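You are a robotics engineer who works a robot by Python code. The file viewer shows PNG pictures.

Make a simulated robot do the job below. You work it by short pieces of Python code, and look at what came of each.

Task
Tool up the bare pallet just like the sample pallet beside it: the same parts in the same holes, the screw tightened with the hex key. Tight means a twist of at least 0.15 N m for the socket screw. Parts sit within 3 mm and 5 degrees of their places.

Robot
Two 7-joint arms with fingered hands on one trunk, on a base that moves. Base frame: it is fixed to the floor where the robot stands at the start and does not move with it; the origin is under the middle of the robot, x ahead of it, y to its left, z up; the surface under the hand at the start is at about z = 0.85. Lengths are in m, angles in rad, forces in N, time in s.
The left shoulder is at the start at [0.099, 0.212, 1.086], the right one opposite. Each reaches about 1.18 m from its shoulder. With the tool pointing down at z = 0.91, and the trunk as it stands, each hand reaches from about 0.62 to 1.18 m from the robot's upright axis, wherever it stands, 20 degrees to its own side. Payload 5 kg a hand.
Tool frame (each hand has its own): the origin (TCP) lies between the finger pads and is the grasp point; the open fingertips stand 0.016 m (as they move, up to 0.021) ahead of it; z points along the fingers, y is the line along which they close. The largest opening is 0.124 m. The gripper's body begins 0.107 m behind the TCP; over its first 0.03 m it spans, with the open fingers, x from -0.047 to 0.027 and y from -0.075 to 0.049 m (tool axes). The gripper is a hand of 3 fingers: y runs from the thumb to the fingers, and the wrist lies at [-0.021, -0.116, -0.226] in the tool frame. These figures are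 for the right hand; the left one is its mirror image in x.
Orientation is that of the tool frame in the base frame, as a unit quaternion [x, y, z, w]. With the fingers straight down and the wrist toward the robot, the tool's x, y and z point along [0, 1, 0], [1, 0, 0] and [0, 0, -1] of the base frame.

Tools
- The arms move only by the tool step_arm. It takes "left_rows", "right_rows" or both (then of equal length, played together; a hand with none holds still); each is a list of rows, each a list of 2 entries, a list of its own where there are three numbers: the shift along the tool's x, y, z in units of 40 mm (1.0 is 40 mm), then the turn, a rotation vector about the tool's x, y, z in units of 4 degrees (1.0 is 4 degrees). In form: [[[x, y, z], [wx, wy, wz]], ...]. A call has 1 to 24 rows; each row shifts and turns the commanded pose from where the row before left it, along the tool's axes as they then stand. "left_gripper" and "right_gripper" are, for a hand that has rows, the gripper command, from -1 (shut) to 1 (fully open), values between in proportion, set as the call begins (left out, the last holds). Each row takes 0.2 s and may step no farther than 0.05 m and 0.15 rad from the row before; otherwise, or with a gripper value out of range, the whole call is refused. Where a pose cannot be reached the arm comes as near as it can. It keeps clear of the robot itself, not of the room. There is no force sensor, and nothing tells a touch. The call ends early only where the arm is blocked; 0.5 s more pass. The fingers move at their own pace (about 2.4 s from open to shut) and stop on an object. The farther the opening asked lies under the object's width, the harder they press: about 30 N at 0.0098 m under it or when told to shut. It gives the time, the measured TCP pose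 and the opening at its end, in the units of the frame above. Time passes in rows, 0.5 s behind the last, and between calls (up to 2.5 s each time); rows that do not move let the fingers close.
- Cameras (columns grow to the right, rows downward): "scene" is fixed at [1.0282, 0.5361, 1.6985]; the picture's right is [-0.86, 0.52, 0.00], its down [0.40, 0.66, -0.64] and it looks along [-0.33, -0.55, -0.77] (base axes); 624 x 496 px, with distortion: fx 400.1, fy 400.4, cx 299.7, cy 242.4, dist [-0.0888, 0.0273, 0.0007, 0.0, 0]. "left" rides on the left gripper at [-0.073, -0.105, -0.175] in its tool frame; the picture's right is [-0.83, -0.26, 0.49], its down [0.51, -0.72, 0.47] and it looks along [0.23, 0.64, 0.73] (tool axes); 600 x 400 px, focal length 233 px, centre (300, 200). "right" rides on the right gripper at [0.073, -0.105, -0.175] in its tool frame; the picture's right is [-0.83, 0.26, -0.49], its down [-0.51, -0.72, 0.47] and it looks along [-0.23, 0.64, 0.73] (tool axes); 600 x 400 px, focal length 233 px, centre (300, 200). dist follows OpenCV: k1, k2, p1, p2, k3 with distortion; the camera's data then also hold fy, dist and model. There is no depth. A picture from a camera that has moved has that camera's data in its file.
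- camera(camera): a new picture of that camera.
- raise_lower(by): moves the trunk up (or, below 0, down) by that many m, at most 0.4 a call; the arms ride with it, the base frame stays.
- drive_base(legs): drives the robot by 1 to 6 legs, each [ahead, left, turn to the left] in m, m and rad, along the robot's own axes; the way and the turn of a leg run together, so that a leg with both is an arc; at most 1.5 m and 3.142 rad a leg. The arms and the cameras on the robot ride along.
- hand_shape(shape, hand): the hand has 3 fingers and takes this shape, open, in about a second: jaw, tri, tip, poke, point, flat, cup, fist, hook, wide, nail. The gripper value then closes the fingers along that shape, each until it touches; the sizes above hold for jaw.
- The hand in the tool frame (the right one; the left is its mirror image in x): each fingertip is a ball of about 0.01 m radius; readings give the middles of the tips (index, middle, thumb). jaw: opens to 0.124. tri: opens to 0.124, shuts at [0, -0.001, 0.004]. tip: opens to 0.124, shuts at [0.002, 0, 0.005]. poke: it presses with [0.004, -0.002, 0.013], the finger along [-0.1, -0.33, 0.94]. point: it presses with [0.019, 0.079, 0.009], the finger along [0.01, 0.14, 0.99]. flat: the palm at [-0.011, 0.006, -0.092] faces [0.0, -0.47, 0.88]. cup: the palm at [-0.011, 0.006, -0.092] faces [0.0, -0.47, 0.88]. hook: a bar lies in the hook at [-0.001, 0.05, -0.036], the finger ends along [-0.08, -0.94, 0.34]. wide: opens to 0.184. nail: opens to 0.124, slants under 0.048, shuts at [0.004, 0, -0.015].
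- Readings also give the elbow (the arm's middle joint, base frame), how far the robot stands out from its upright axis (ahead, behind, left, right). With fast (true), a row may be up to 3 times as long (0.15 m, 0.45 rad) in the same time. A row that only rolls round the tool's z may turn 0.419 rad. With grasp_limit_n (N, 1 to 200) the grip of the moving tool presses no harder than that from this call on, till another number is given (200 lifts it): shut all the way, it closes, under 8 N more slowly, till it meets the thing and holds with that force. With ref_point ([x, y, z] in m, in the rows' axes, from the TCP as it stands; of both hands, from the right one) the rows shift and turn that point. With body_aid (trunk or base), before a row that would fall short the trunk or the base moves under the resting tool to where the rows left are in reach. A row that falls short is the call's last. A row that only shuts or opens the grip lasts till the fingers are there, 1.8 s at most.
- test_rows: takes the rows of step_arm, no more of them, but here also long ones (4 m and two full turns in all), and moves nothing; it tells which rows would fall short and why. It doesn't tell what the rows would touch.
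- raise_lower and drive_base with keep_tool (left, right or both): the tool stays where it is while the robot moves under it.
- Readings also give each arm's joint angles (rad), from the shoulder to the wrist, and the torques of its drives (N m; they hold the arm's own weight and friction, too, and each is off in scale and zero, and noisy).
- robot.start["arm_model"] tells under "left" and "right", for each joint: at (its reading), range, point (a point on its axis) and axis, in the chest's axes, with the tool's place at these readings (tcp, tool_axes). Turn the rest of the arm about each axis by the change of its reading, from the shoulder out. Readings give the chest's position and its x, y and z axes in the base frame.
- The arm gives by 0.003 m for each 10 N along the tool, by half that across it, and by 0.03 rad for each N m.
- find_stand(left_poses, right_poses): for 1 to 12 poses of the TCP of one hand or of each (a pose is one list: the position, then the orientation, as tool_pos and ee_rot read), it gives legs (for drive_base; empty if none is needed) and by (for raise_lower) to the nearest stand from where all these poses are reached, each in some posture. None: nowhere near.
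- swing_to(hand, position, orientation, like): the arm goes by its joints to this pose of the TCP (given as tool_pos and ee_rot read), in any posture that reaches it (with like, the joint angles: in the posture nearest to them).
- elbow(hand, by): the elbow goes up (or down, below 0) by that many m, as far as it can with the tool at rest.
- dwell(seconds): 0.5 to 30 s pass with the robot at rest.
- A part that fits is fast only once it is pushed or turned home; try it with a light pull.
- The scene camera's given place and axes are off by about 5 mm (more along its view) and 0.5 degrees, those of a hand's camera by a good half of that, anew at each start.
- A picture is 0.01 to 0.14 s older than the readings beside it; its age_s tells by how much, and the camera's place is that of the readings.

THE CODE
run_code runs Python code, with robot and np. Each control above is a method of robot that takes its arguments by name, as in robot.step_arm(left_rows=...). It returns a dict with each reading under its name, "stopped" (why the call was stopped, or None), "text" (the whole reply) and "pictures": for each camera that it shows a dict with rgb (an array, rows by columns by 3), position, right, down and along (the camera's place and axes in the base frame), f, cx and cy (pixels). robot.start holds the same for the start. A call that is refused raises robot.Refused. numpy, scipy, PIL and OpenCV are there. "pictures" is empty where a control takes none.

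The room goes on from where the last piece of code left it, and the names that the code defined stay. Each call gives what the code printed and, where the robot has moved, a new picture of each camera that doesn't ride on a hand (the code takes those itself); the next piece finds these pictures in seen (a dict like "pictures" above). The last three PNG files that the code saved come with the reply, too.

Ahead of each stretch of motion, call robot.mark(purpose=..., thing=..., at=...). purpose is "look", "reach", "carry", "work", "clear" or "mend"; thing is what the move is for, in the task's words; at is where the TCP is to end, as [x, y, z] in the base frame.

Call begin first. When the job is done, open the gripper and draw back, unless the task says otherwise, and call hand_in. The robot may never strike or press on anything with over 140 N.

Request:
begin()

```text
The code runs in /workdir/runs/start0.
time_s: 0.0
left_tool_pos: [0.5779, 0.1616, 1.1381]
left_ee_rot: [0.708, 0.707, 0.0, 0.0]
left_grip_width: 0.1238
left_shape: jaw
left_fingertips: [[-0.0089, 0.0708, 0.0044], [0.0159, 0.07, 0.0051], [0.0003, -0.0718, 0.002]]
left_joint angles: [2.218, 0.84, -0.826, 2.26, 1.395, -2.011, 1.227]
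left_joint torques: [37.26, 1.9, 11.66, -6.57, -1.33, 0.58, 0.66]
left_elbow: [0.4375, 0.5505, 1.1162]
right_tool_pos: [0.6048, -0.3394, 1.0742]
right_ee_rot: [0.707, 0.707, 0.0, -0.001]
right_grip_width: 0.1236
right_shape: jaw
right_fingertips: [[0.0089, 0.0715, 0.0046], [-0.0157, 0.0711, 0.0048], [0.0005, -0.0723, 0.0021]]
right_joint angles: [1.705, 1.15, -0.407, 2.236, -1.845, 1.845, -2.342]
right_joint torques: [25.39, 12.46, 15.62, -1.94, -0.79, -0.89, -0.01]
right_elbow: [0.2974, -0.6405, 1.0183]
trunk travel left (down, up): [-0.275, 0.288]
robot x, y, heading: [-0.0012, 0.0019, -0.001]
stands out: [0.701, 0.297, 0.642, 0.738]
chest position: [0.0827, -0.0007, 1.0977]
chest axes: [[0.8074, 0.0, -0.59], [0.0, 1.0, 0.0], [0.59, 0.0, 0.8074]]
at 0 s; pictures: scene
```

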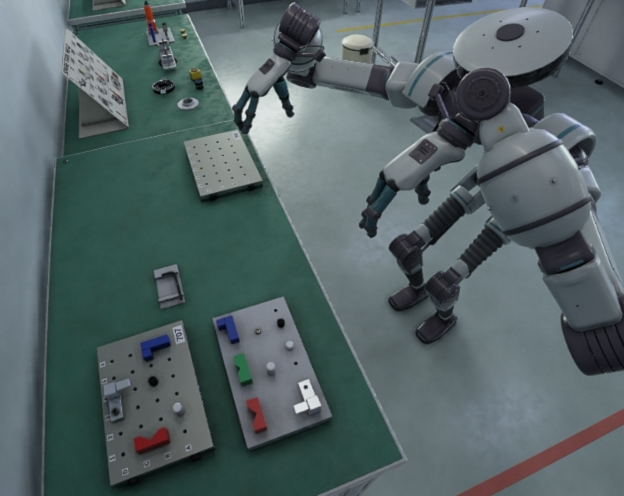

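```python
from PIL import Image
import cv2, pickle
print(robot.start.keys())
print(robot.start['arm_model'])
def save(p,name,scale=1,crop=None):
    a=p['rgb'] if isinstance(p,dict) else p
    im=Image.fromarray(np.asarray(a).astype(np.uint8))
    if crop: im=im.crop(crop)
    if scale!=1: im=im.resize((int(im.width*scale),int(im.height*scale)),Image.BICUBIC)
    im.save(name)
r=robot.camera(camera='left'); L0=r['pictures']['left']
r=robot.camera(camera='right'); R0=r['pictures']['right']
r=robot.camera(camera='scene'); S0=r['pictures']['scene']
print({k:v for k,v in S0.items() if k!='rgb'})
print({k:v for k,v in L0.items() if k!='rgb'})
save(L0,'l.png',2);save(R0,'r.png',2);save(S0,'s.png',4,(80,250,350,496))
```

```text
dict_keys(['stopped', 'text', 'time_s', 'left_tool_pos', 'left_ee_rot', 'left_grip_width', 'left_shape', 'left_fingertips', 'left_joint angles', 'left_joint torques', 'left_elbow', 'right_tool_pos', 'right_ee_rot', 'right_grip_width', 'right_shape', 'right_fingertips', 'right_joint angles', 'right_joint torques', 'right_elbow', 'trunk travel left (down, up)', 'robot x, y, heading', 'stands out', 'chest position', 'chest axes', 'pictures', 'arm_model'])
{'left': {'at': [2.21884, 0.83915, -0.82519, 2.2602, 1.39452, -2.0101, 1.22679], 'range': [[-1.15192, 2.96706], [-0.40143, 2.56563], [-2.56563, 2.56563], [0.03491, 2.51327], [-2.86234, 2.86234], [-2.00713, 2.00713], [-3.00197, 3.00197]], 'point': [[0.02, 0.1279, 0.0], [0.02, 0.2117, 0.0], [0.0964, 0.3185, 0.0579], [0.2758, 0.55, 0.2242], [0.2461, 0.439, 0.314], [0.1504, 0.1832, 0.4387], [0.2031, 0.1832, 0.4228]], 'axis': [[0.0, -1.0, 0.0], [-0.6037, 0.0, 0.7972], [-0.5327, -0.744, -0.4034], [0.8459, -0.4533, -0.281], [0.3186, 0.852, -0.4154], [-0.2728, -0.3373, -0.901], [-0.9571, 0.0, 0.2898]], 'slides':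 [False, False, False, False, False, False, False], 'tcp': [0.377, 0.1618, 0.325], 'tool_axes': [[0.0, 1.0, -0.0001], [0.8074, 0.0001, 0.59], [0.59, -0.0001, -0.8074]]}, 'right': {'at': [1.70536, 1.15035, -0.40719, 2.23559, -1.84429, 1.84446, -2.34223], 'range': [[-1.15192, 2.96706], [-0.40143, 2.56563], [-2.56563, 2.56563], [0.03491, 2.51327], [-2.86234, 2.86234], [-2.00713, 2.00713], [-3.00197, 3.00197]], 'point': [[0.02, -0.128, 0.0], [0.02, -0.2117, 0.0], [0.0781, -0.3428, 0.0079], [0.222, -0.6427, 0.0606], [0.2295, -0.5673, 0.1852], [0.2101, -0.36, 0.4016], [0.2628, -0.36, 0.3857]], 'axis': [[0.0, -1.0, 0.0], [0.1341, 0.0, -0.991], [0.4045, -0.9129, 0.0548], [-0.8838, -0.3749, 0.28], [-0.0646, 0.6904, 0.7205], [-0.2075, 0.697, -0.6864], [0.9572, 0.0, -0.2894]], 'slides': [False, False, False, False, False, False, False], 'tcp': [0.4367, -0.3386, 0.2879], 'tool_axes': [[-0.0001, 1.0, -0.0002], [0.8072, 0.0002, 0.5903], [0.5903, -0.0001, -0.8072]]}}
{'position': array([1.0282, 0.5361, 1.6985]), 'right': array([-0.8557,  0.5175,  0.    ]), 'down': array([ 0.3972,  0.6569, -0.6409]), 'along': array([-0.3316, -0.5484, -0.7676]), 'f': 400.1, 'cx': 299.7, 'cy': 242.4, 'fy': 400.4, 'dist': array([-0.0888,  0.0273,  0.0007,  0.    ,  0.    ]), 'model': 'radial', 'age_s': 0.046}
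{'position': array([0.4738, 0.0885, 1.3118]), 'right': array([-0.2632, -0.8299, -0.4919]), 'down': array([-0.7211,  0.5079, -0.4712]), 'along': array([ 0.6409,  0.2307, -0.7321]), 'f': 232.7, 'cx': 300.0, 'cy': 200.0, 'age_s': 0.045}
at 0 s; pictures: l.png, r.png, s.png
```

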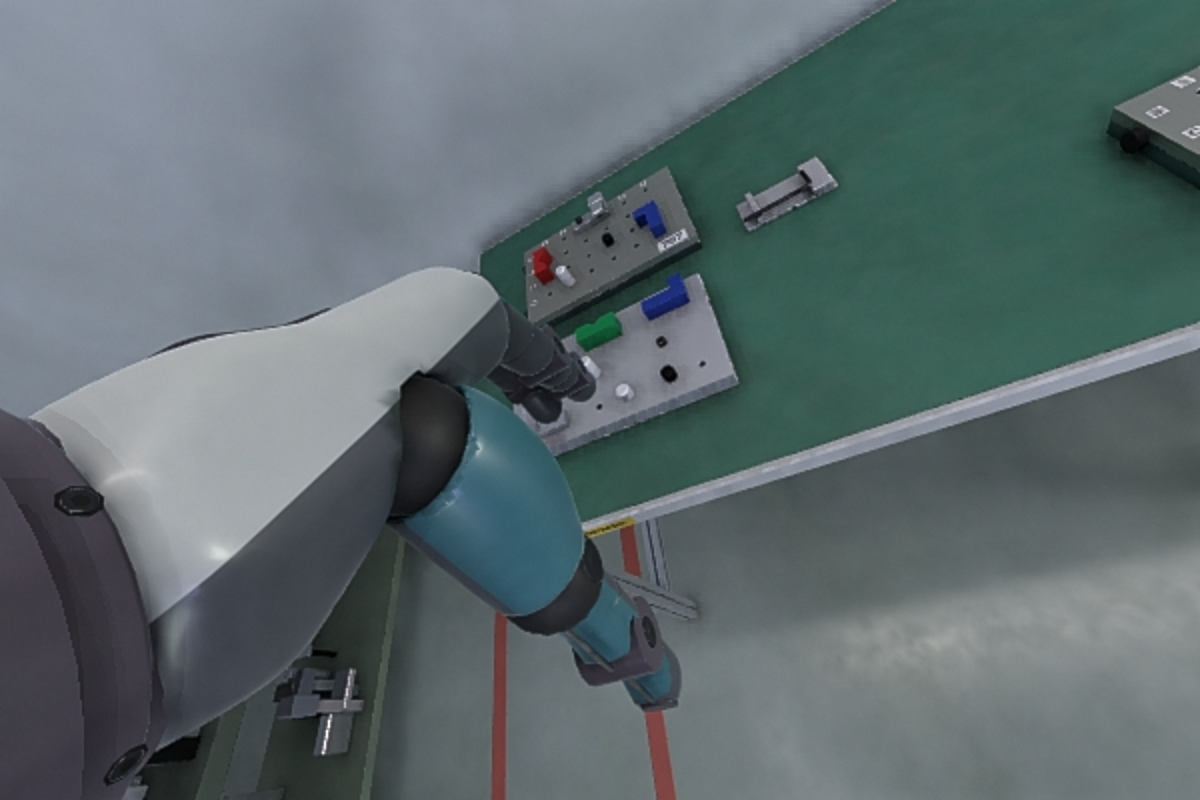

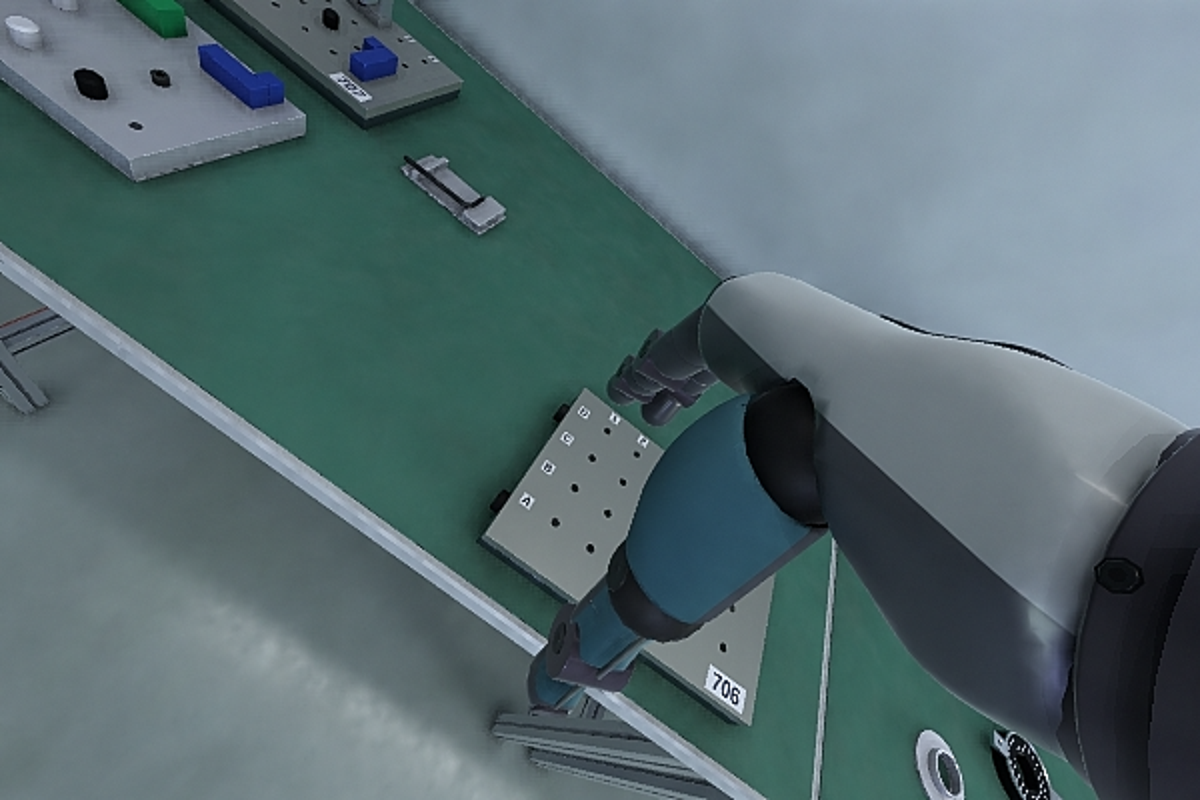

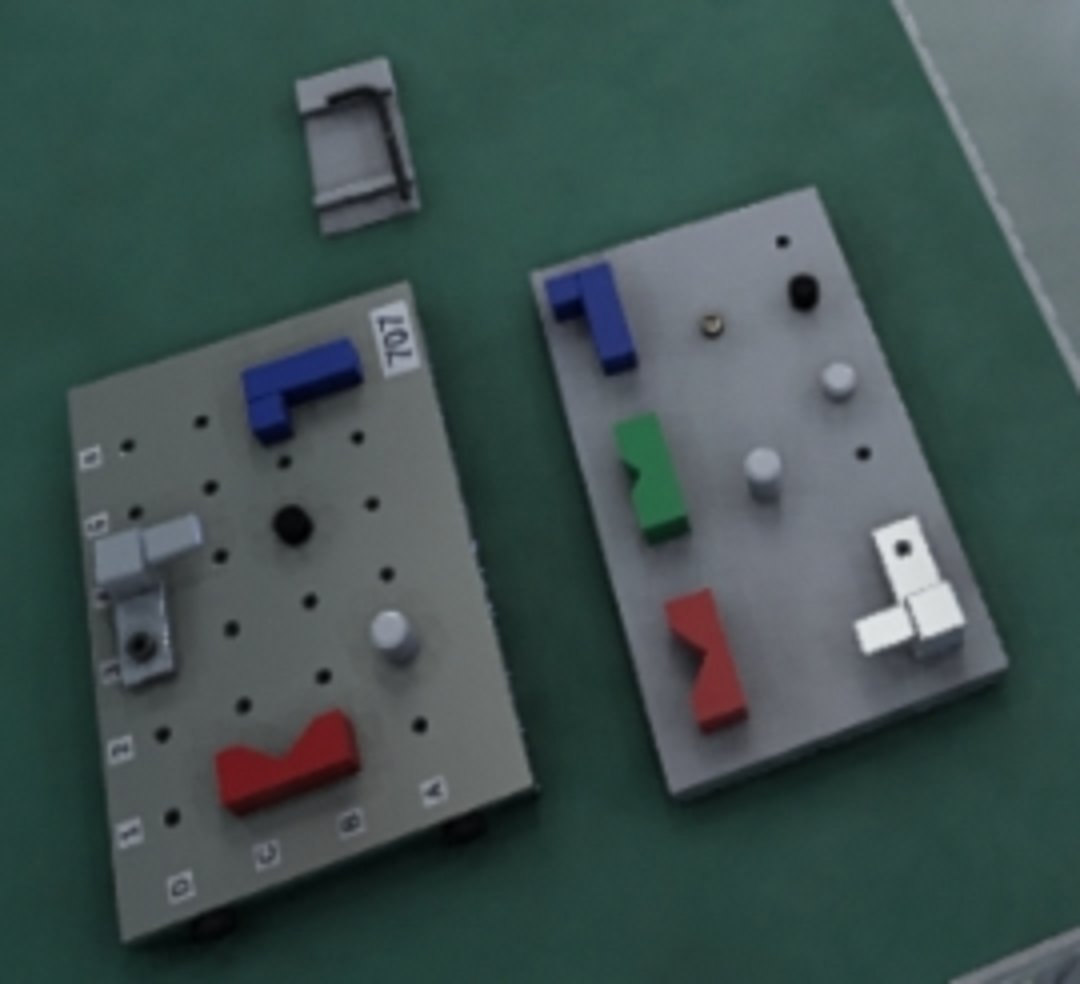

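```python
def avg(cam,n=6):
    ps=[robot.camera(camera=cam)['pictures'][cam] for i in range(n)]
    p=dict(ps[0]); p['rgb']=np.mean([q['rgb'].astype(float) for q in ps],0)
    return p
S0=avg('scene',12);L0=avg('left',8);R0=avg('right',8)
def zoom(p,name,box,scale,gamma=1.0,grid=10,pts=None):
    a=np.asarray(p['rgb'],float)
    a=255*(np.clip(a,0,255)/255)**gamma
    x0,y0,x1,y1=box
    M=np.array([[scale,0,(-x0+0.5)*scale-0.5],[0,scale,(-y0+0.5)*scale-0.5]],float)
    im=cv2.warpAffine(a.astype(np.float32),M,(int((x1-x0)*scale),int((y1-y0)*scale)),flags=cv2.INTER_CUBIC)
    im=np.ascontiguousarray(np.clip(im,0,255).astype(np.uint8))
    if grid:
        for x in range((x0//grid+1)*grid,x1,grid):
            X=int((x-x0+0.5)*scale); cv2.line(im,(X,0),(X,8),(255,255,0),1); cv2.putText(im,str(x),(X-12,20),0,0.38,(255,255,0),1)
        for y in range((y0//grid+1)*grid,y1,grid):
            Y=int((y-y0+0.5)*scale); cv2.line(im,(0,Y),(8,Y),(255,255,0),1); cv2.putText(im,str(y),(10,Y+4),0,0.38,(255,255,0),1)
    if pts is not None:
        for q in np.atleast_2d(pts):
            c=(int(round((q[0]-x0+0.5)*scale-0.5)),int(round((q[1]-y0+0.5)*scale-0.5)))
            cv2.drawMarker(im,c,(255,0,255),cv2.MARKER_CROSS,7,1)
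    Image.fromarray(im).save(name)
zoom(S0,'a.png',(90,315,225,490),7,0.7)
zoom(S0,'b.png',(205,290,340,455),7,0.8)
zoom(S0,'c.png',(170,120,275,210),10,0.8)
```

```text
at 0 s; pictures: a.png, b.png, c.png
```

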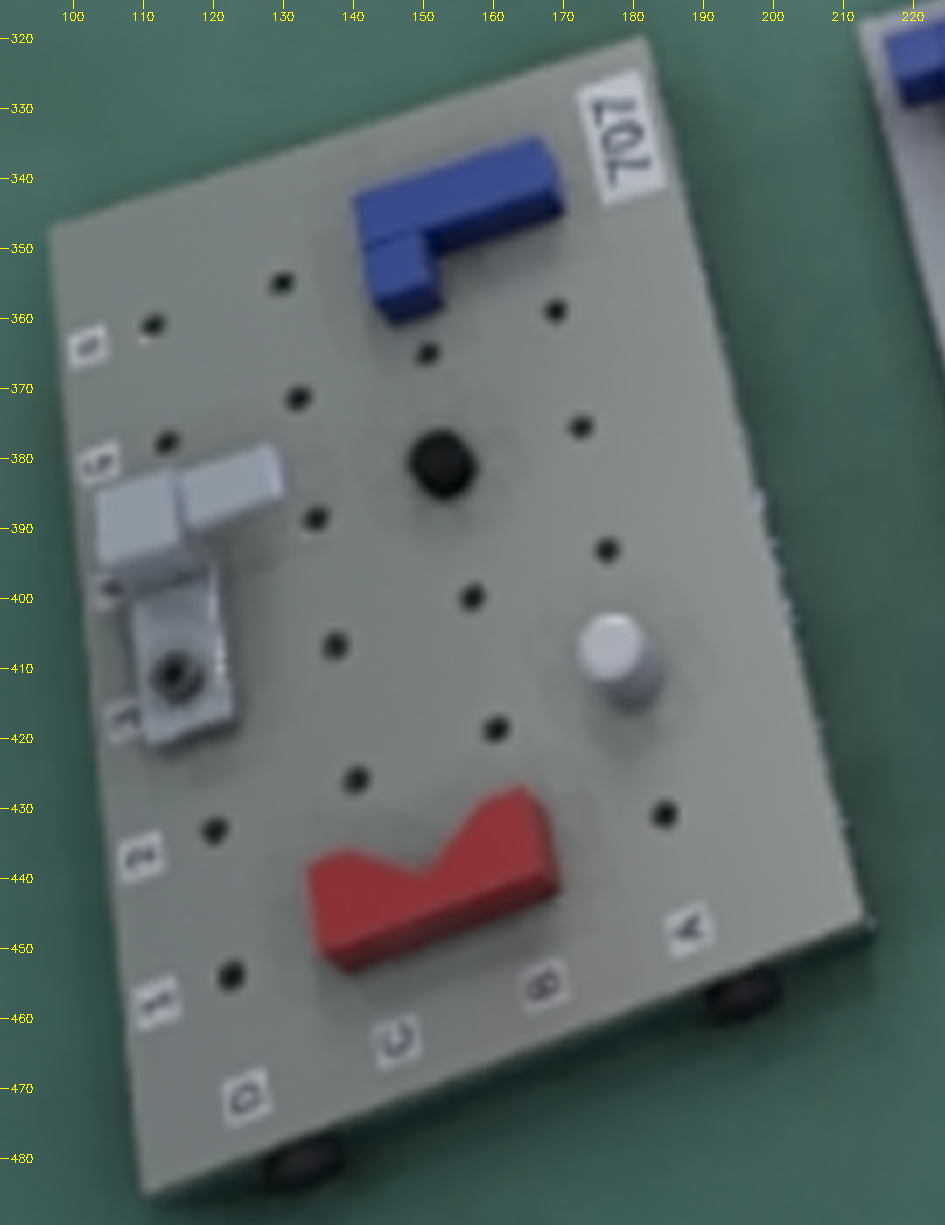

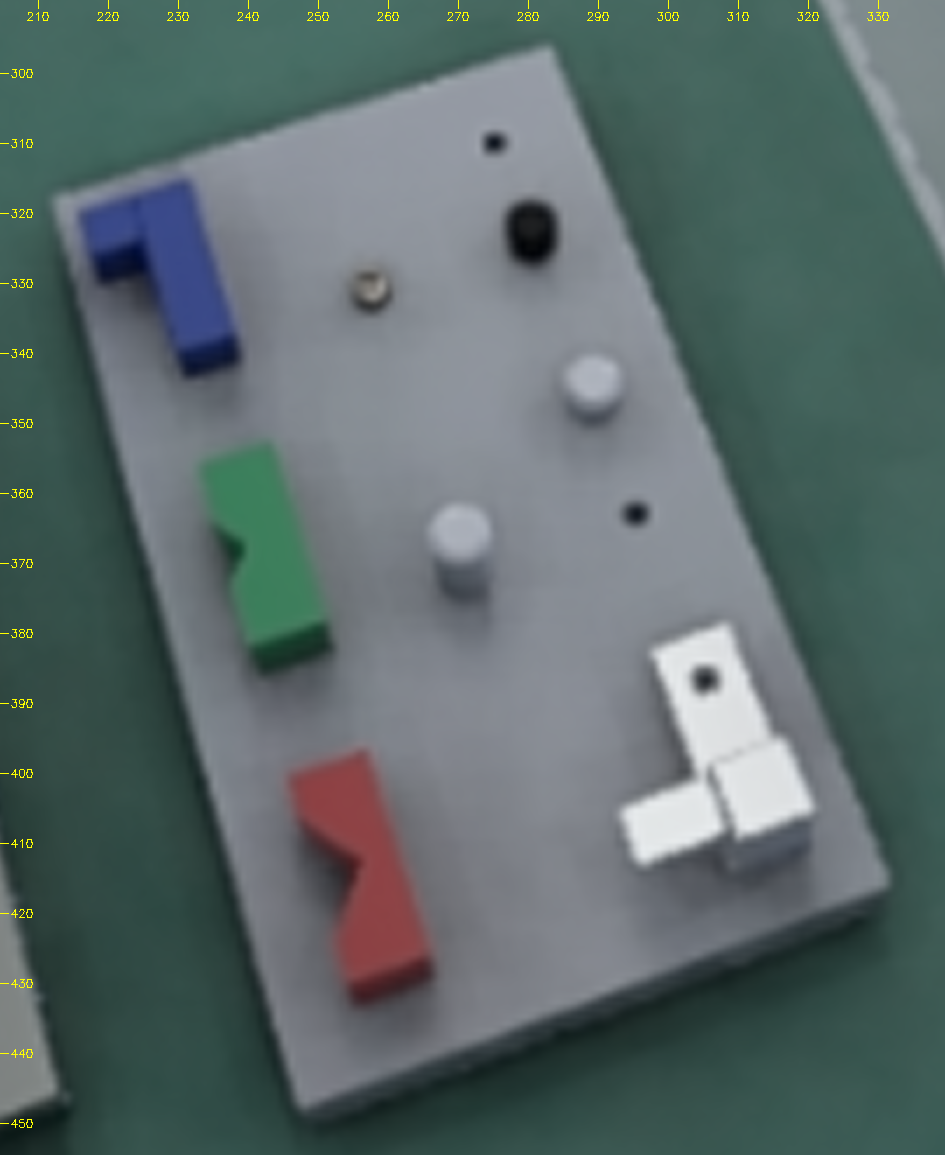

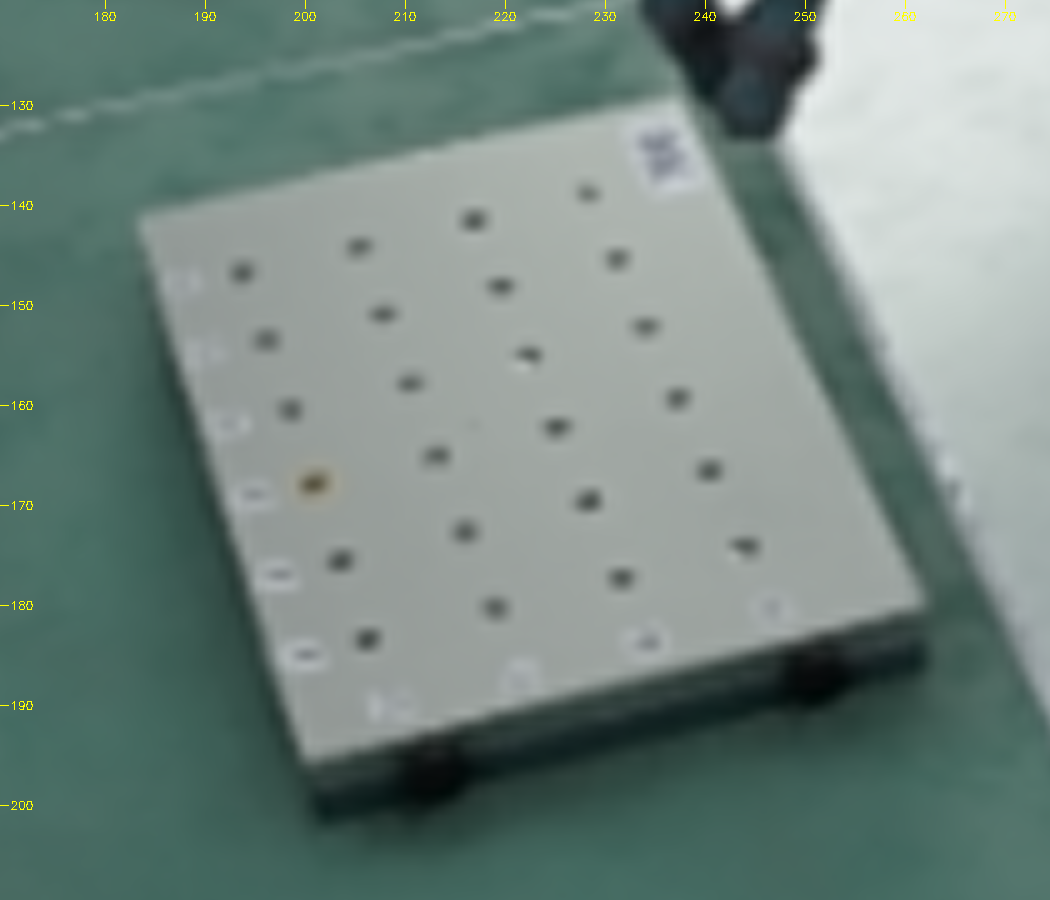

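```python
from scipy.spatial.transform import Rotation as Rot
from scipy.optimize import least_squares
def camR(p):
    M=np.array([p['right'],p['down'],p['along']]).T
    U,s,Vt=np.linalg.svd(M); return U@Vt
def proj(p,X):
    X=np.atleast_2d(np.asarray(X,float)); c=(X-p['position'])@camR(p)
    x=c[:,0]/c[:,2]; y=c[:,1]/c[:,2]
    if 'dist' in p:
        k1,k2,p1,p2,k3=p['dist']; r2=x*x+y*y; s=1+k1*r2+k2*r2**2+k3*r2**3
        x,y=x*s+2*p1*x*y+p2*(r2+2*x*x), y*s+p1*(r2+2*y*y)+2*p2*x*y
    return np.c_[p['f']*x+p['cx'],p.get('fy',p['f'])*y+p['cy']]
def ray(p,uv):
    uv=np.atleast_2d(np.asarray(uv,float))
    K=np.array([[p['f'],0,p['cx']],[0,p.get('fy',p['f']),p['cy']],[0,0,1]])
    n=cv2.undistortPointsIter(uv.reshape(-1,1,2),K,np.asarray(p.get('dist',np.zeros(5)),float),None,None,(3,50,1e-9)).reshape(-1,2)
    d=np.c_[n,np.ones(len(n))]@camR(p).T
    return d/np.linalg.norm(d,axis=1)[:,None]
def onz(p,uv,z):
    d=ray(p,uv); t=(z-p['position'][2])/d[:,2]
    return p['position']+d*t[:,None]
def tri(obs):
    A=np.zeros((3,3));b=np.zeros(3)
    for p,uv in obs:
        d=ray(p,uv)[0]; M=np.eye(3)-np.outer(d,d); A+=M; b+=M@p['position']
    X=np.linalg.solve(A,b)
    return X,[np.round(proj(p,X)[0]-uv,2) for p,uv in obs]
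np.set_printoptions(precision=4,suppress=True,linewidth=150)
print(onz(S0,[[184.5,430.7],[122.5,454],[111.5,361],[169,359]],0.87))
print(onz(S0,[[244,174],[206.3,183.3],[193.7,146.7],[228.3,138.7]],0.87))
zoom(R0,'a.png',(0,0,260,130),5,0.8,20)
zoom(L0,'b.png',(250,70,430,235),6,0.8,10)
zoom(R0,'c.png',(230,185,400,370),6,0.8,10)
```

```text
[[1.1148 0.2402 0.87  ]
 [1.2355 0.2207 0.87  ]
 [1.2022 0.0207 0.87  ]
 [1.0888 0.0809 0.87  ]]
[[ 0.6753 -0.388   0.87  ]
 [ 0.7946 -0.4099  0.87  ]
 [ 0.7599 -0.608   0.87  ]
 [ 0.6397 -0.5868  0.87  ]]
at 0 s; pictures: a.png, b.png, c.png
```

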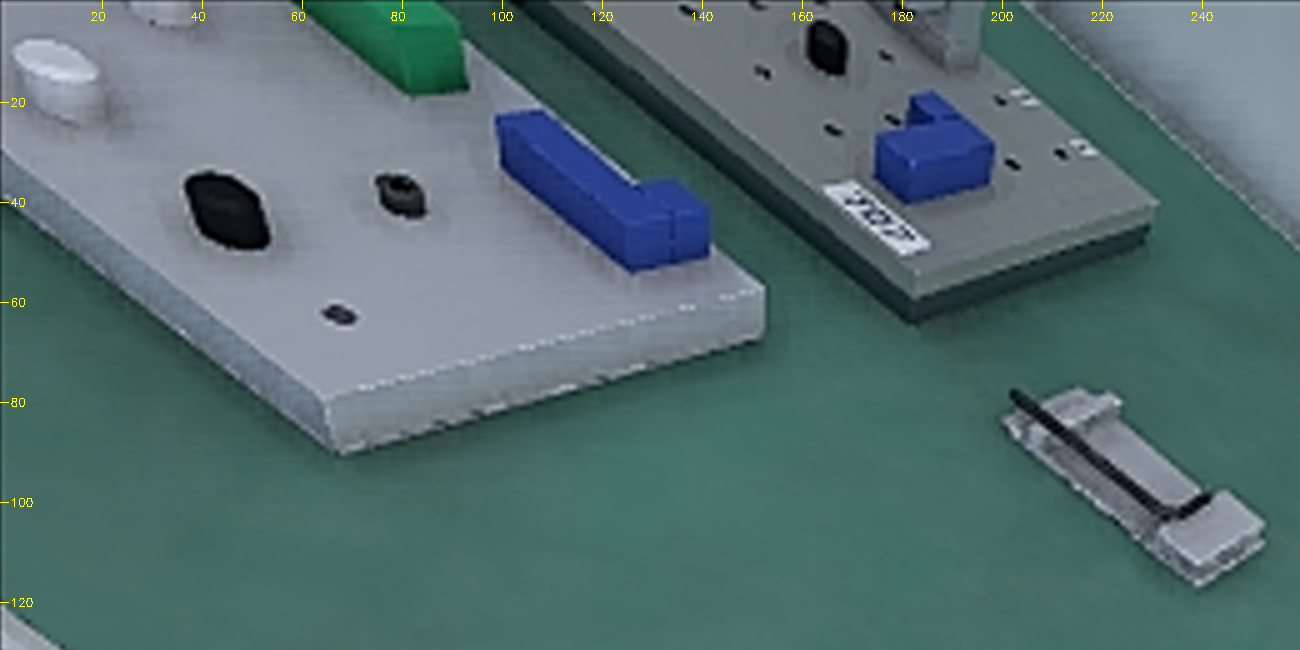

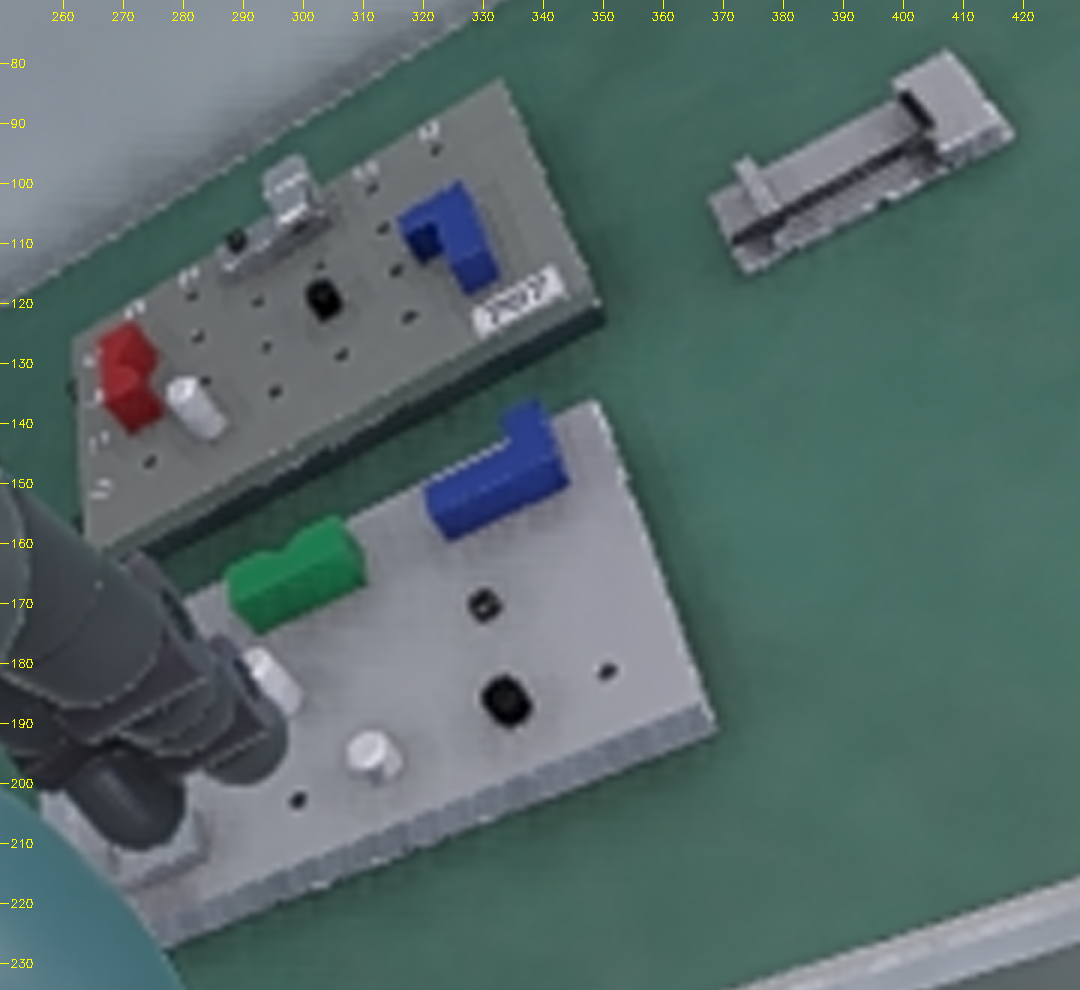

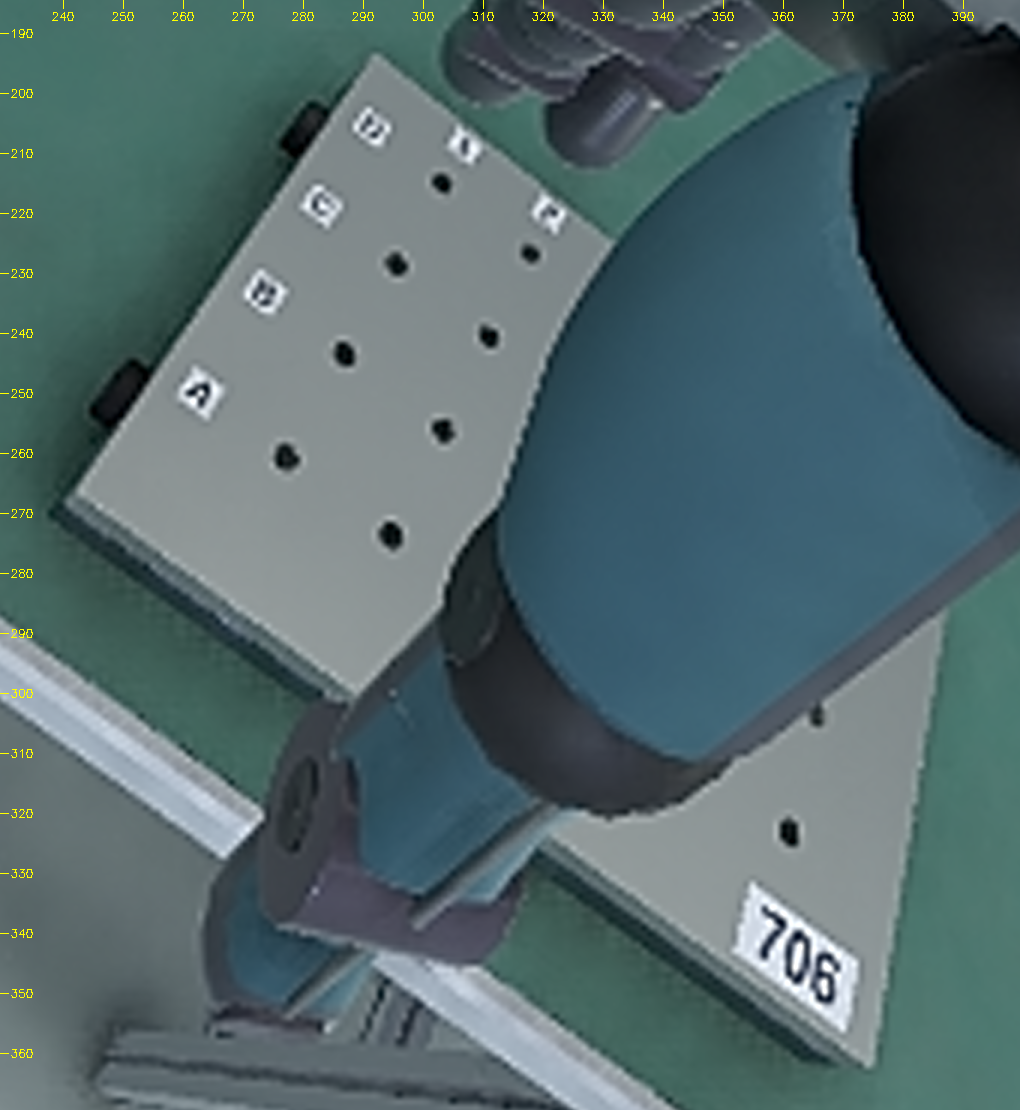

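```python
def gray(p): return np.asarray(p['rgb'],float).mean(2)
def blob(p,uv,r=3.0,it=4):
    g=gray(p); u,v=uv
    for k in range(it):
        R=int(np.ceil(r+2.5)); x0,y0=int(round(u)),int(round(v))
        ys,xs=np.mgrid[max(y0-R,0):min(y0+R+1,g.shape[0]),max(x0-R,0):min(x0+R+1,g.shape[1])]
        w=g[ys,xs]; d=np.hypot(xs-u,ys-v)
        bg=np.median(w[(d>r)&(d<r+2.2)])
        lo=w[d<=r].min()
        k_=np.clip((bg-w)/(bg-lo)-0.2,0,0.6)*(d<=r+0.3)
        u=(k_*xs).sum()/k_.sum(); v=(k_*ys).sum()/k_.sum()
    return np.array([u,v])
def hole_local(name):
    return np.array([ 'ABCD'.index(name[0])-1.5, -(int(name[1])-3.5),0.])
def Rz(a): return np.array([[np.cos(a),-np.sin(a),0],[np.sin(a),np.cos(a),0],[0,0,1]])
S_s={'A1':(184.5,430.7),'D1':(122.5,454),'B2':(160.5,418.7),'C2':(140.5,426),'D2':(120.2,433.2),'A3':(176.3,393),'B3':(157,400),'C3':(137.5,406.7),'A4':(172.5,375.5),'C4':(134.6,388.5),'A5':(169,359),'B5':(150.6,365),'C5':(132.2,371.4),'D5':(113.5,377.6),'C6':(130,355),'D6':(111.5,361)}
H,_=cv2.findHomography(np.array([hole_local(n)[:2] for n in ['A1','D1','D6','A6']]),np.array([[244,174],[206.3,183.3],[193.7,146.7],[228.3,138.7]]))
ALL=[a+str(i) for a in 'ABCD' for i in range(1,7)]
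S_b={n:cv2.perspectiveTransform(hole_local(n)[:2].reshape(1,1,2),H)[0,0] for n in ALL}
R_b={'A1':(277.3,260.6),'B1':(287,243.4),'C1':(295.6,228.4),'D1':(303,215),'A2':(294.7,273.6),'B2':(303.4,256),'C2':(311,240.5),'D2':(318,226.6),'A6':(361,323.2)}
L_s={'A1':(274.5,146.4),'A3':(295.4,134.7),'A4':(306.4,128.5),'A5':(317.7,122.2),'B3':(294,127.3),'C2':(282.5,125.6),'C3':(292.5,119.7),'B5':(315.5,114.6),'C5':(313.5,107.4),'D6':(322,94.3)}
R_s={'A5':(166.2,25.5),'A4':(152.2,13.8),'A3':(137,1.7),'C6':(202,32.3),'D6':(211.7,30.2),'C4':(176.6,10.7)}
del R_s['A3']
VIEWS={'S0':dict(p=S0,cam='scene'),'L0':dict(p=L0,cam='left'),'R0':dict(p=R0,cam='right')}
OBS=[]
for v,pal,d,r in [('S0','s',S_s,2.6),('S0','b',S_b,2.2),('R0','b',R_b,3),('L0','s',L_s,2),('R0','s',R_s,2.2)]:
    for n,uv in d.items(): OBS.append((v,pal+n,blob(VIEWS[v]['p'],uv,r),0.25))
# free points
FP={'tH1':[('S0',blob(S0,(275.2,310),2.6)),('L0',blob(L0,(350.7,181.3),2.4)),('R0',blob(R0,(67.5,62.3),3.6))],
    'tH2':[('S0',blob(S0,(295.4,363),2.6)),('L0',blob(L0,(299.2,202.8),2.4))]}
for k,l in FP.items():
    print(k,tri([(VIEWS[v]['p'],uv) for v,uv in l]))
for n in ['A1','D1','A6']:
    print(n,tri([(VIEWS[v]['p'],uv) for v,k,uv,s in OBS if k=='b'+n]))
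for n in ['A5','A4','D6']:
    print(n,tri([(VIEWS[v]['p'],uv) for v,k,uv,s in OBS if k=='s'+n]))
```

```text
tH1 (array([0.8266, 0.0934, 0.8695]), [array([0.69, 0.16]), array([0.19, 0.13]), array([ 1.31, -0.3 ])])
tH2 (array([0.8539, 0.2315, 0.8702]), [array([0.42, 0.23]), array([ 0.18, -0.36])])
A1 (array([ 0.6774, -0.3826,  0.8744]), [array([-0.15, -0.09]), array([-0.3 ,  0.11])])
D1 (array([ 0.7965, -0.4023,  0.8757]), [array([0.06, 0.05]), array([ 0.11, -0.03])])
A6 (array([ 0.643 , -0.5784,  0.8768]), [array([-0.18, -0.2 ]), array([-0.46,  0.1 ])])
A5 (array([1.0868, 0.0865, 0.8755]), [array([1.14, 0.62]), array([ 0.2 , -0.04]), array([ 1.05, -0.37])])
A4 (array([1.0931, 0.1254, 0.8752]), [array([1.05, 0.47]), array([0.13, 0.05]), array([ 1.06, -0.3 ])])
D6 (array([1.1994, 0.0271, 0.876 ]), [array([1.  , 0.69]), array([0.25, 0.09]), array([ 0.87, -0.54])])
at 0 s; pictures: none, as the robot has not moved
```

```python
print(repr(robot.start['right_tool_pos']),repr(robot.start['right_ee_rot']),repr(robot.start['right_joint angles']), repr(R0['position']),repr(R0['right']))
FOBS=[(v,k,uv,0.3) for k,l in FP.items() for v,uv in l]
FREE={'tH1':np.array([0.8266,0.0934,0.87]),'tH2':np.array([0.8539,0.2315,0.87])}
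PAR=dict(scene=np.zeros(6),left=np.zeros(6),right=np.zeros(6),b=np.array([0.72,-0.49,0.875,-0.165]),s=np.array([1.16,0.135,0.875,-0.165]),pitch=np.array([0.04]))
def corrected(p,cam,par=None,dv=None):
    par=par or PAR
    c=par[cam].copy()
    if dv is not None: c=c+dv
    R=camR(p); q=dict(p); q['position']=p['position']+R@c[:3]
    R2=R@Rot.from_rotvec(c[3:]).as_matrix(); q['right'],q['down'],q['along']=R2.T
    return q
def hole(k,par=None):
    par=par or PAR
    P=par[k[0]]; return P[:3]+Rz(P[3])@(hole_local(k[1:])*par['pitch'][0])
def V(name): return corrected(VIEWS[name]['p'],VIEWS[name]['cam'],PAR,PAR.get('v_'+name))
def BA(pitch_sig=1e-5,verbose=True,vs=(0.0003,0.001)):
    for n,v in VIEWS.items():
        if v['cam']!='scene' and 'v_'+n not in PAR: PAR['v_'+n]=np.zeros(6)
    for k,X in FREE.items():
        if 'f_'+k not in PAR: PAR['f_'+k]=np.array(X,float)
    keys=list(PAR); sz=np.cumsum([0]+[len(PAR[k]) for k in keys])
    un=lambda x:{k:x[sz[i]:sz[i+1]] for i,k in enumerate(keys)}
    by={}
    for o in OBS+FOBS: by.setdefault(o[0],[]).append(o)
    def res(x,detail=False):
        par=un(x); r=[]; det={}
        for n,ol in by.items():
            p=corrected(VIEWS[n]['p'],VIEWS[n]['cam'],par,par.get('v_'+n))
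            X=np.array([par['f_'+o[1]] if 'f_'+o[1] in par else hole(o[1],par) for o in ol])
            e=proj(p,X)-np.array([o[2] for o in ol]); det[n]=e
            r.append((e/np.array([o[3] for o in ol])[:,None]).ravel())
        if detail: return det
        r.append(par['scene']/np.array([.004,.004,.008,.007,.007,.007]))
        for c in ['left','right']: r.append(par[c]/np.array([.0025,.0025,.004,.004,.004,.004]))
        for k in par:
            if k.startswith('v_'): r.append(par[k]/np.array([vs[0]]*3+[vs[1]]*3))
        r.append((par['pitch']-0.04)/pitch_sig); r.append([(par['b'][2]-par['s'][2])/0.0003])
        return np.concatenate(r)
    x0=np.concatenate([PAR[k] for k in keys])
    s=least_squares(res,x0,loss='soft_l1',f_scale=2,x_scale=0.001)
    PAR.update({k:v.copy() for k,v in un(s.x).items()})
    sd=un(np.sqrt(np.diag(np.linalg.pinv(s.jac.T@s.jac))))
    if verbose:
        for k in keys:
            if not k.startswith('v_'): print(k,PAR[k],'+-',sd[k])
        print({n:round(float(np.sqrt((e**2).mean())),2) for n,e in res(s.x,True).items()})
    return res(s.x,True)
d=BA(0.002)
# arm model
AM=robot.start['arm_model']
CH=dict(p=np.array(robot.start['chest position']),R=np.array(robot.start['chest axes']).T)
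def fk(h,q,ch=None,full=False):
    ch=ch or CH; m=AM[h]; R=np.eye(3); t=np.zeros(3); pts=[];axs=[]
    for i in range(7):
        a=np.array(m['axis'][i]); a=a/np.linalg.norm(a); p=np.array(m['point'][i])
        pts.append(ch['p']+ch['R']@(R@p+t)); axs.append(ch['R']@R@a)
        Ri=Rot.from_rotvec(a*(q[i]-m['at'][i])).as_matrix()
        t=t+R@(p-Ri@p); R=R@Ri
    P=ch['p']+ch['R']@(R@np.array(m['tcp'])+t); RR=ch['R']@R@np.array(m['tool_axes']).T
    return (P,RR,np.array(pts),np.array(axs)) if full else (P,RR)
print(fk('right',robot.start['right_joint angles'],full=True))
```

```text
[0.6048, -0.3394, 1.0742] [0.707, 0.707, 0.0, -0.001] [1.705, 1.15, -0.407, 2.236, -1.845, 1.845, -2.342] array([ 0.5006, -0.265 ,  1.2485]) array([ 0.26  , -0.83  ,  0.4935])
scene [ 0.0013  0.0014 -0.0002  0.0031 -0.0002 -0.0063] +- [0.003  0.003  0.0058 0.0015 0.0027 0.0029]
left [ 0.0005 -0.0006 -0.0003 -0.0014  0.0006  0.0004] +- [0.0021 0.002  0.0028 0.0029 0.0029 0.0029]
right [ 0.     -0.0002 -0.0005 -0.0005  0.0017  0.0025] +- [0.0022 0.0021 0.0027 0.0023 0.0028 0.0022]
b [ 0.7199 -0.4924  0.8754 -0.1712] +- [0.0029 0.0036 0.0037 0.0031]
s [ 1.155   0.1358  0.8754 -0.1579] +- [0.0046 0.0027 0.0037 0.0031]
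pitch [0.0402] +- [0.0003]
f_tH1 [0.8255 0.0928 0.8706] +- [0.0029 0.0022 0.0037]
f_tH2 [0.8515 0.2311 0.8711] +- [0.003  0.0027 0.0037]
{'S0': 0.08, 'R0': 0.12, 'L0': 0.1}
(array([ 0.6051, -0.3393,  1.0724]), array([[ 0.0001,  1.    ,  0.0004],
       [ 1.    , -0.0001, -0.0005],
       [-0.0005,  0.0004, -1.    ]]), array([[ 0.0988, -0.1287,  1.0859],
       [ 0.0988, -0.2124,  1.0859],
       [ 0.1504, -0.3435,  1.058 ],
       [ 0.2978, -0.6433,  1.0155],
       [ 0.3773, -0.5679,  1.1117],
       [ 0.4892, -0.3605,  1.2979],
       [ 0.5224, -0.3605,  1.2539]]), array([[ 0.    , -1.    ,  0.    ],
       [-0.4767,  0.    , -0.8791],
       [ 0.3591, -0.9128, -0.1947],
       [-0.5481, -0.3752,  0.7475],
       [ 0.3726,  0.6906,  0.6199],
       [-0.5724,  0.6968, -0.4322],
       [ 0.6022, -0.0005, -0.7984]]))
at 0 s; pictures: none, as the robot has not moved
```

```python
d=BA(verbose=False); print(PAR['b'],PAR['s'],PAR['f_tH1'],PAR['f_tH2'])
zoom(S0,'a.png',(145,255,195,315),16,0.7,5)
zoom(R0,'b.png',(192,70,262,122),15,0.7,5)
zoom(L0,'c.png',(360,70,425,122),15,0.7,5)
```

```text
[ 0.7188 -0.4901  0.8776 -0.1712] [ 1.1518  0.135   0.8776 -0.158 ] [0.824  0.0922 0.8727] [0.8499 0.2299 0.8732]
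at 0 s; pictures: a.png, b.png, c.png
```

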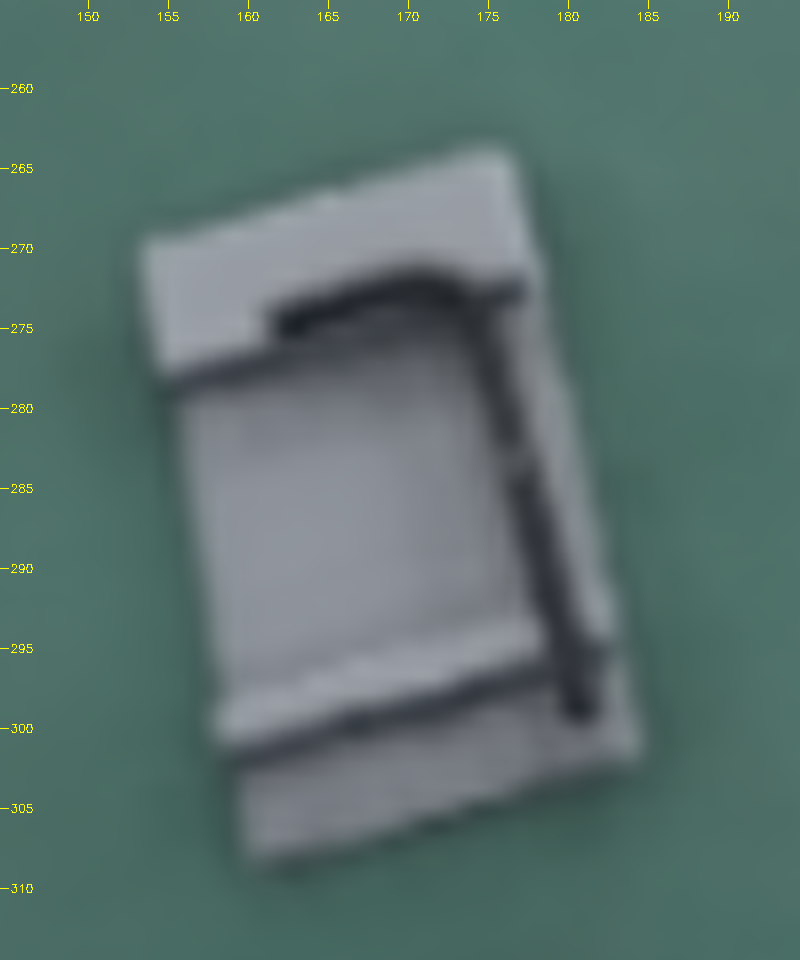

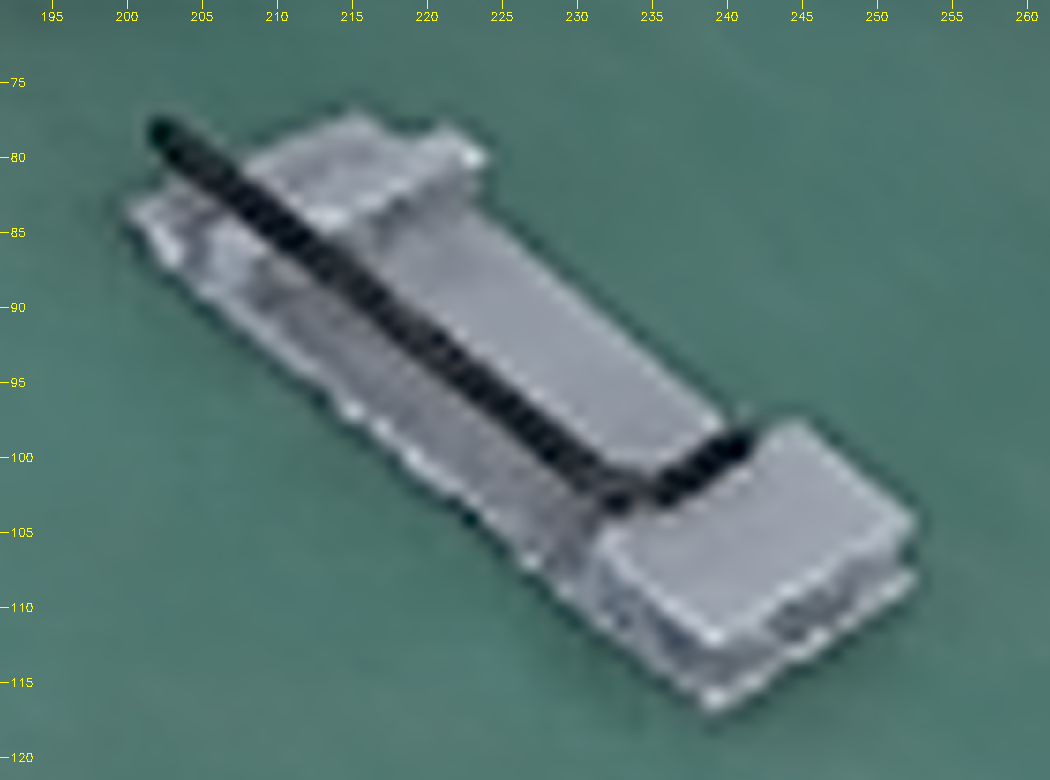

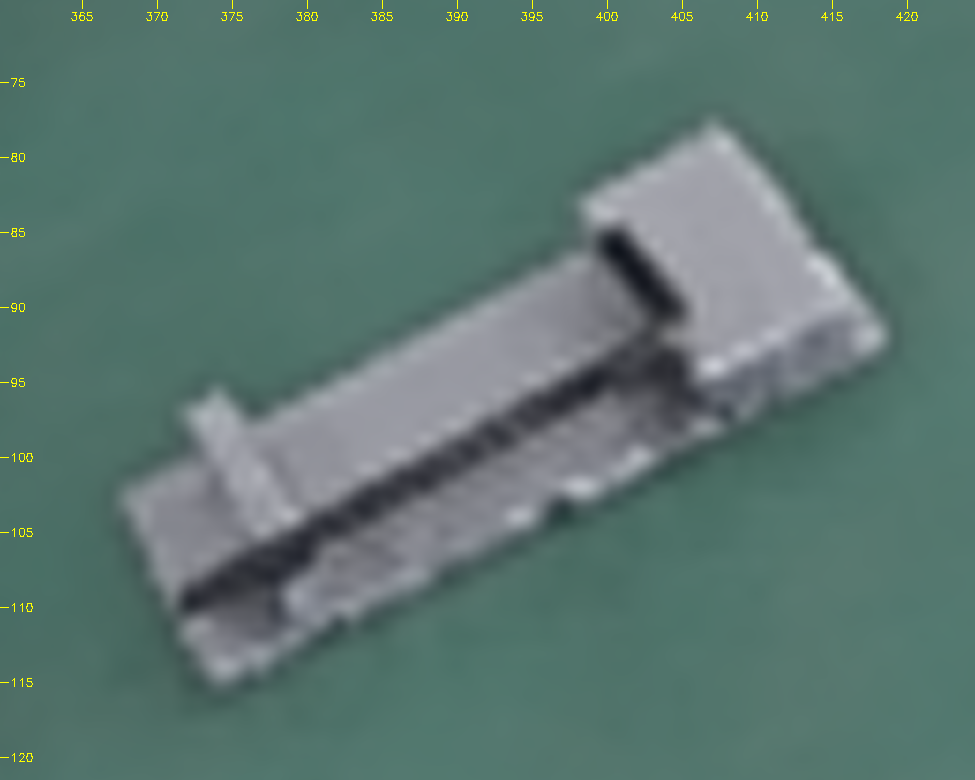

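```python
s,l,r=V('S0'),V('L0'),V('R0')
def T(name,**kw):
    X,e=tri([(V(k),np.array(v,float)) for k,v in kw.items()]); print(name,X,np.round(np.abs(e).max(),2)); return X
kE=T('key long end',S0=(180.8,299.3),R0=(202,78.2),L0=(371.5,109.8))
kS=T('key short end',S0=(161.8,275),R0=(241.3,98.8),L0=(400,85.2))
kC=T('key corner',S0=(173.8,271.6),R0=(233.5,104),L0=(405,91.5))
print(np.linalg.norm(kE-kC),np.linalg.norm(kS-kC))
T('block top far',S0=(153.3,269.2),R0=(252.5,104.3),L0=(407.3,77.6))
T('block top near',S0=(176.3,263.5),R0=(239.5,112.3),L0=(416,89.3))
T('block top inner far',S0=(154.5,277.8),R0=(244.5,97.5),L0=(398.3,83))
T('base near',S0=(184.8,301.8),R0=(200,83.3),L0=(374,114.3))
T('base far',S0=(160,308.4),R0=(215.3,77),L0=(367.5,102.5))
T('rib far',S0=(157.7,298.3),R0=(224,80),L0=(374,95.5))
T('tray c1',S0=(283.3,296),R0=(65.5,78.5),L0=(367,186.5))
T('tray c2',S0=(212,318),R0=(152.5,56.5),L0=(349,136))
T('tray c1 bottom',R0=(68,90.5),L0=(369,191.3))
T('blue corner top',S0=(231.8,315),R0=(124,43.7),L0=(342,145))
T('blue long end top near',S0=(238,337),R0=(98.5,22.7),L0=(323.5,154))
T('blue short end top',S0=(215.8,320),R0=(141.5,41),L0=(339.3,135.7))
T('black top',S0=(280.4,321.5),R0=(42.7,37.5),L0=(333,185))
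T('short top',S0=(289.2,343.7),R0=(10.7,11.8),L0=(311,194.2))
T('screw top',S0=(257.5,330.3),R0=(79,36.5),L0=(329.8,169.7))
T('tall top',S0=(270.3,365.6),L0=(292.5,180))
T('s tall top',S0=(177,406.8),L0=(279.8,134.3))
T('s black top',S0=(152.3,379.7),L0=(303,117.7),R0=(164.3,6.5))
T('s screw top',S0=(114.5,410.8),L0=(288.6,109))
T('s tower top',S0=(103.2,384.6),L0=(299,95.5))
T('s red top',S0=(133.3,438),L0=(271.5,123))
T('s blue top',S0=(140,342.6),L0=(326.2,99.8),R0=(198.3,27.8))
for n in ['A2','B4','D3','D4','B6','A6','B1','C1']: print(n,hole('s'+n),hole('b'+n))
```

```text
key long end [ 1.0065 -0.0536  0.8661] 0.17
key short end [ 1.0245 -0.1485  0.8668] 0.53
key corner [ 0.9934 -0.1438  0.865 ] 0.34
0.09115425322120146 0.03152825935007862
block top far [ 1.0373 -0.1773  0.8645] 0.64
block top near [ 0.9792 -0.1659  0.8641] 0.54
block top inner far [ 1.0428 -0.1521  0.8627] 0.08
base near [ 1.0008 -0.0532  0.8529] 0.43
base far [ 1.0595 -0.0636  0.853 ] 0.29
rib far [ 1.0553 -0.0866  0.8635] 0.47
tray c1 [0.7893 0.0678 0.8732] 1.19
tray c2 [0.961  0.0362 0.8733] 0.63
tray c1 bottom [0.7908 0.0688 0.8487] 0.05
blue corner top [0.9207 0.0652 0.8954] 0.43
blue long end top near [0.9315 0.1195 0.8943] 1.58
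blue short end top [0.9577 0.0578 0.8945] 0.29
black top [0.8311 0.1321 0.8869] 0.84
short top [0.8419 0.1897 0.8873] 0.38
screw top [0.8854 0.122  0.8804] 0.26
tall top [0.9041 0.2178 0.9014] 0.44
s tall top [1.1018 0.2034 0.9074] 0.28
s black top [1.1277 0.1184 0.8911] 0.68
s screw top [1.2141 0.1451 0.8961] 0.08
s tower top [1.2159 0.0914 0.9128] 0.31
s red top [1.1947 0.2169 0.9029] 0.18
s blue top [1.124  0.0297 0.8993] 0.28
A2 [1.102  0.2037 0.8776] [ 0.6699 -0.4207  0.8776]
B4 [1.1289 0.1184 0.8776] [ 0.6957 -0.5064  0.8776]
D3 [1.2142 0.1453 0.8776] [ 0.7813 -0.4806  0.8776]
D4 [1.2079 0.1058 0.8776] [ 0.7745 -0.52    0.8776]
B6 [1.1163 0.0394 0.8776] [ 0.682  -0.5852  0.8776]
A6 [1.0768 0.0457 0.8776] [ 0.6426 -0.5784  0.8776]
B1 [1.1478 0.2369 0.8776] [ 0.7161 -0.3881  0.8776]
C1 [1.1873 0.2306 0.8776] [ 0.7555 -0.3949  0.8776]
at 0 s; pictures: none, as the robot has not moved
```

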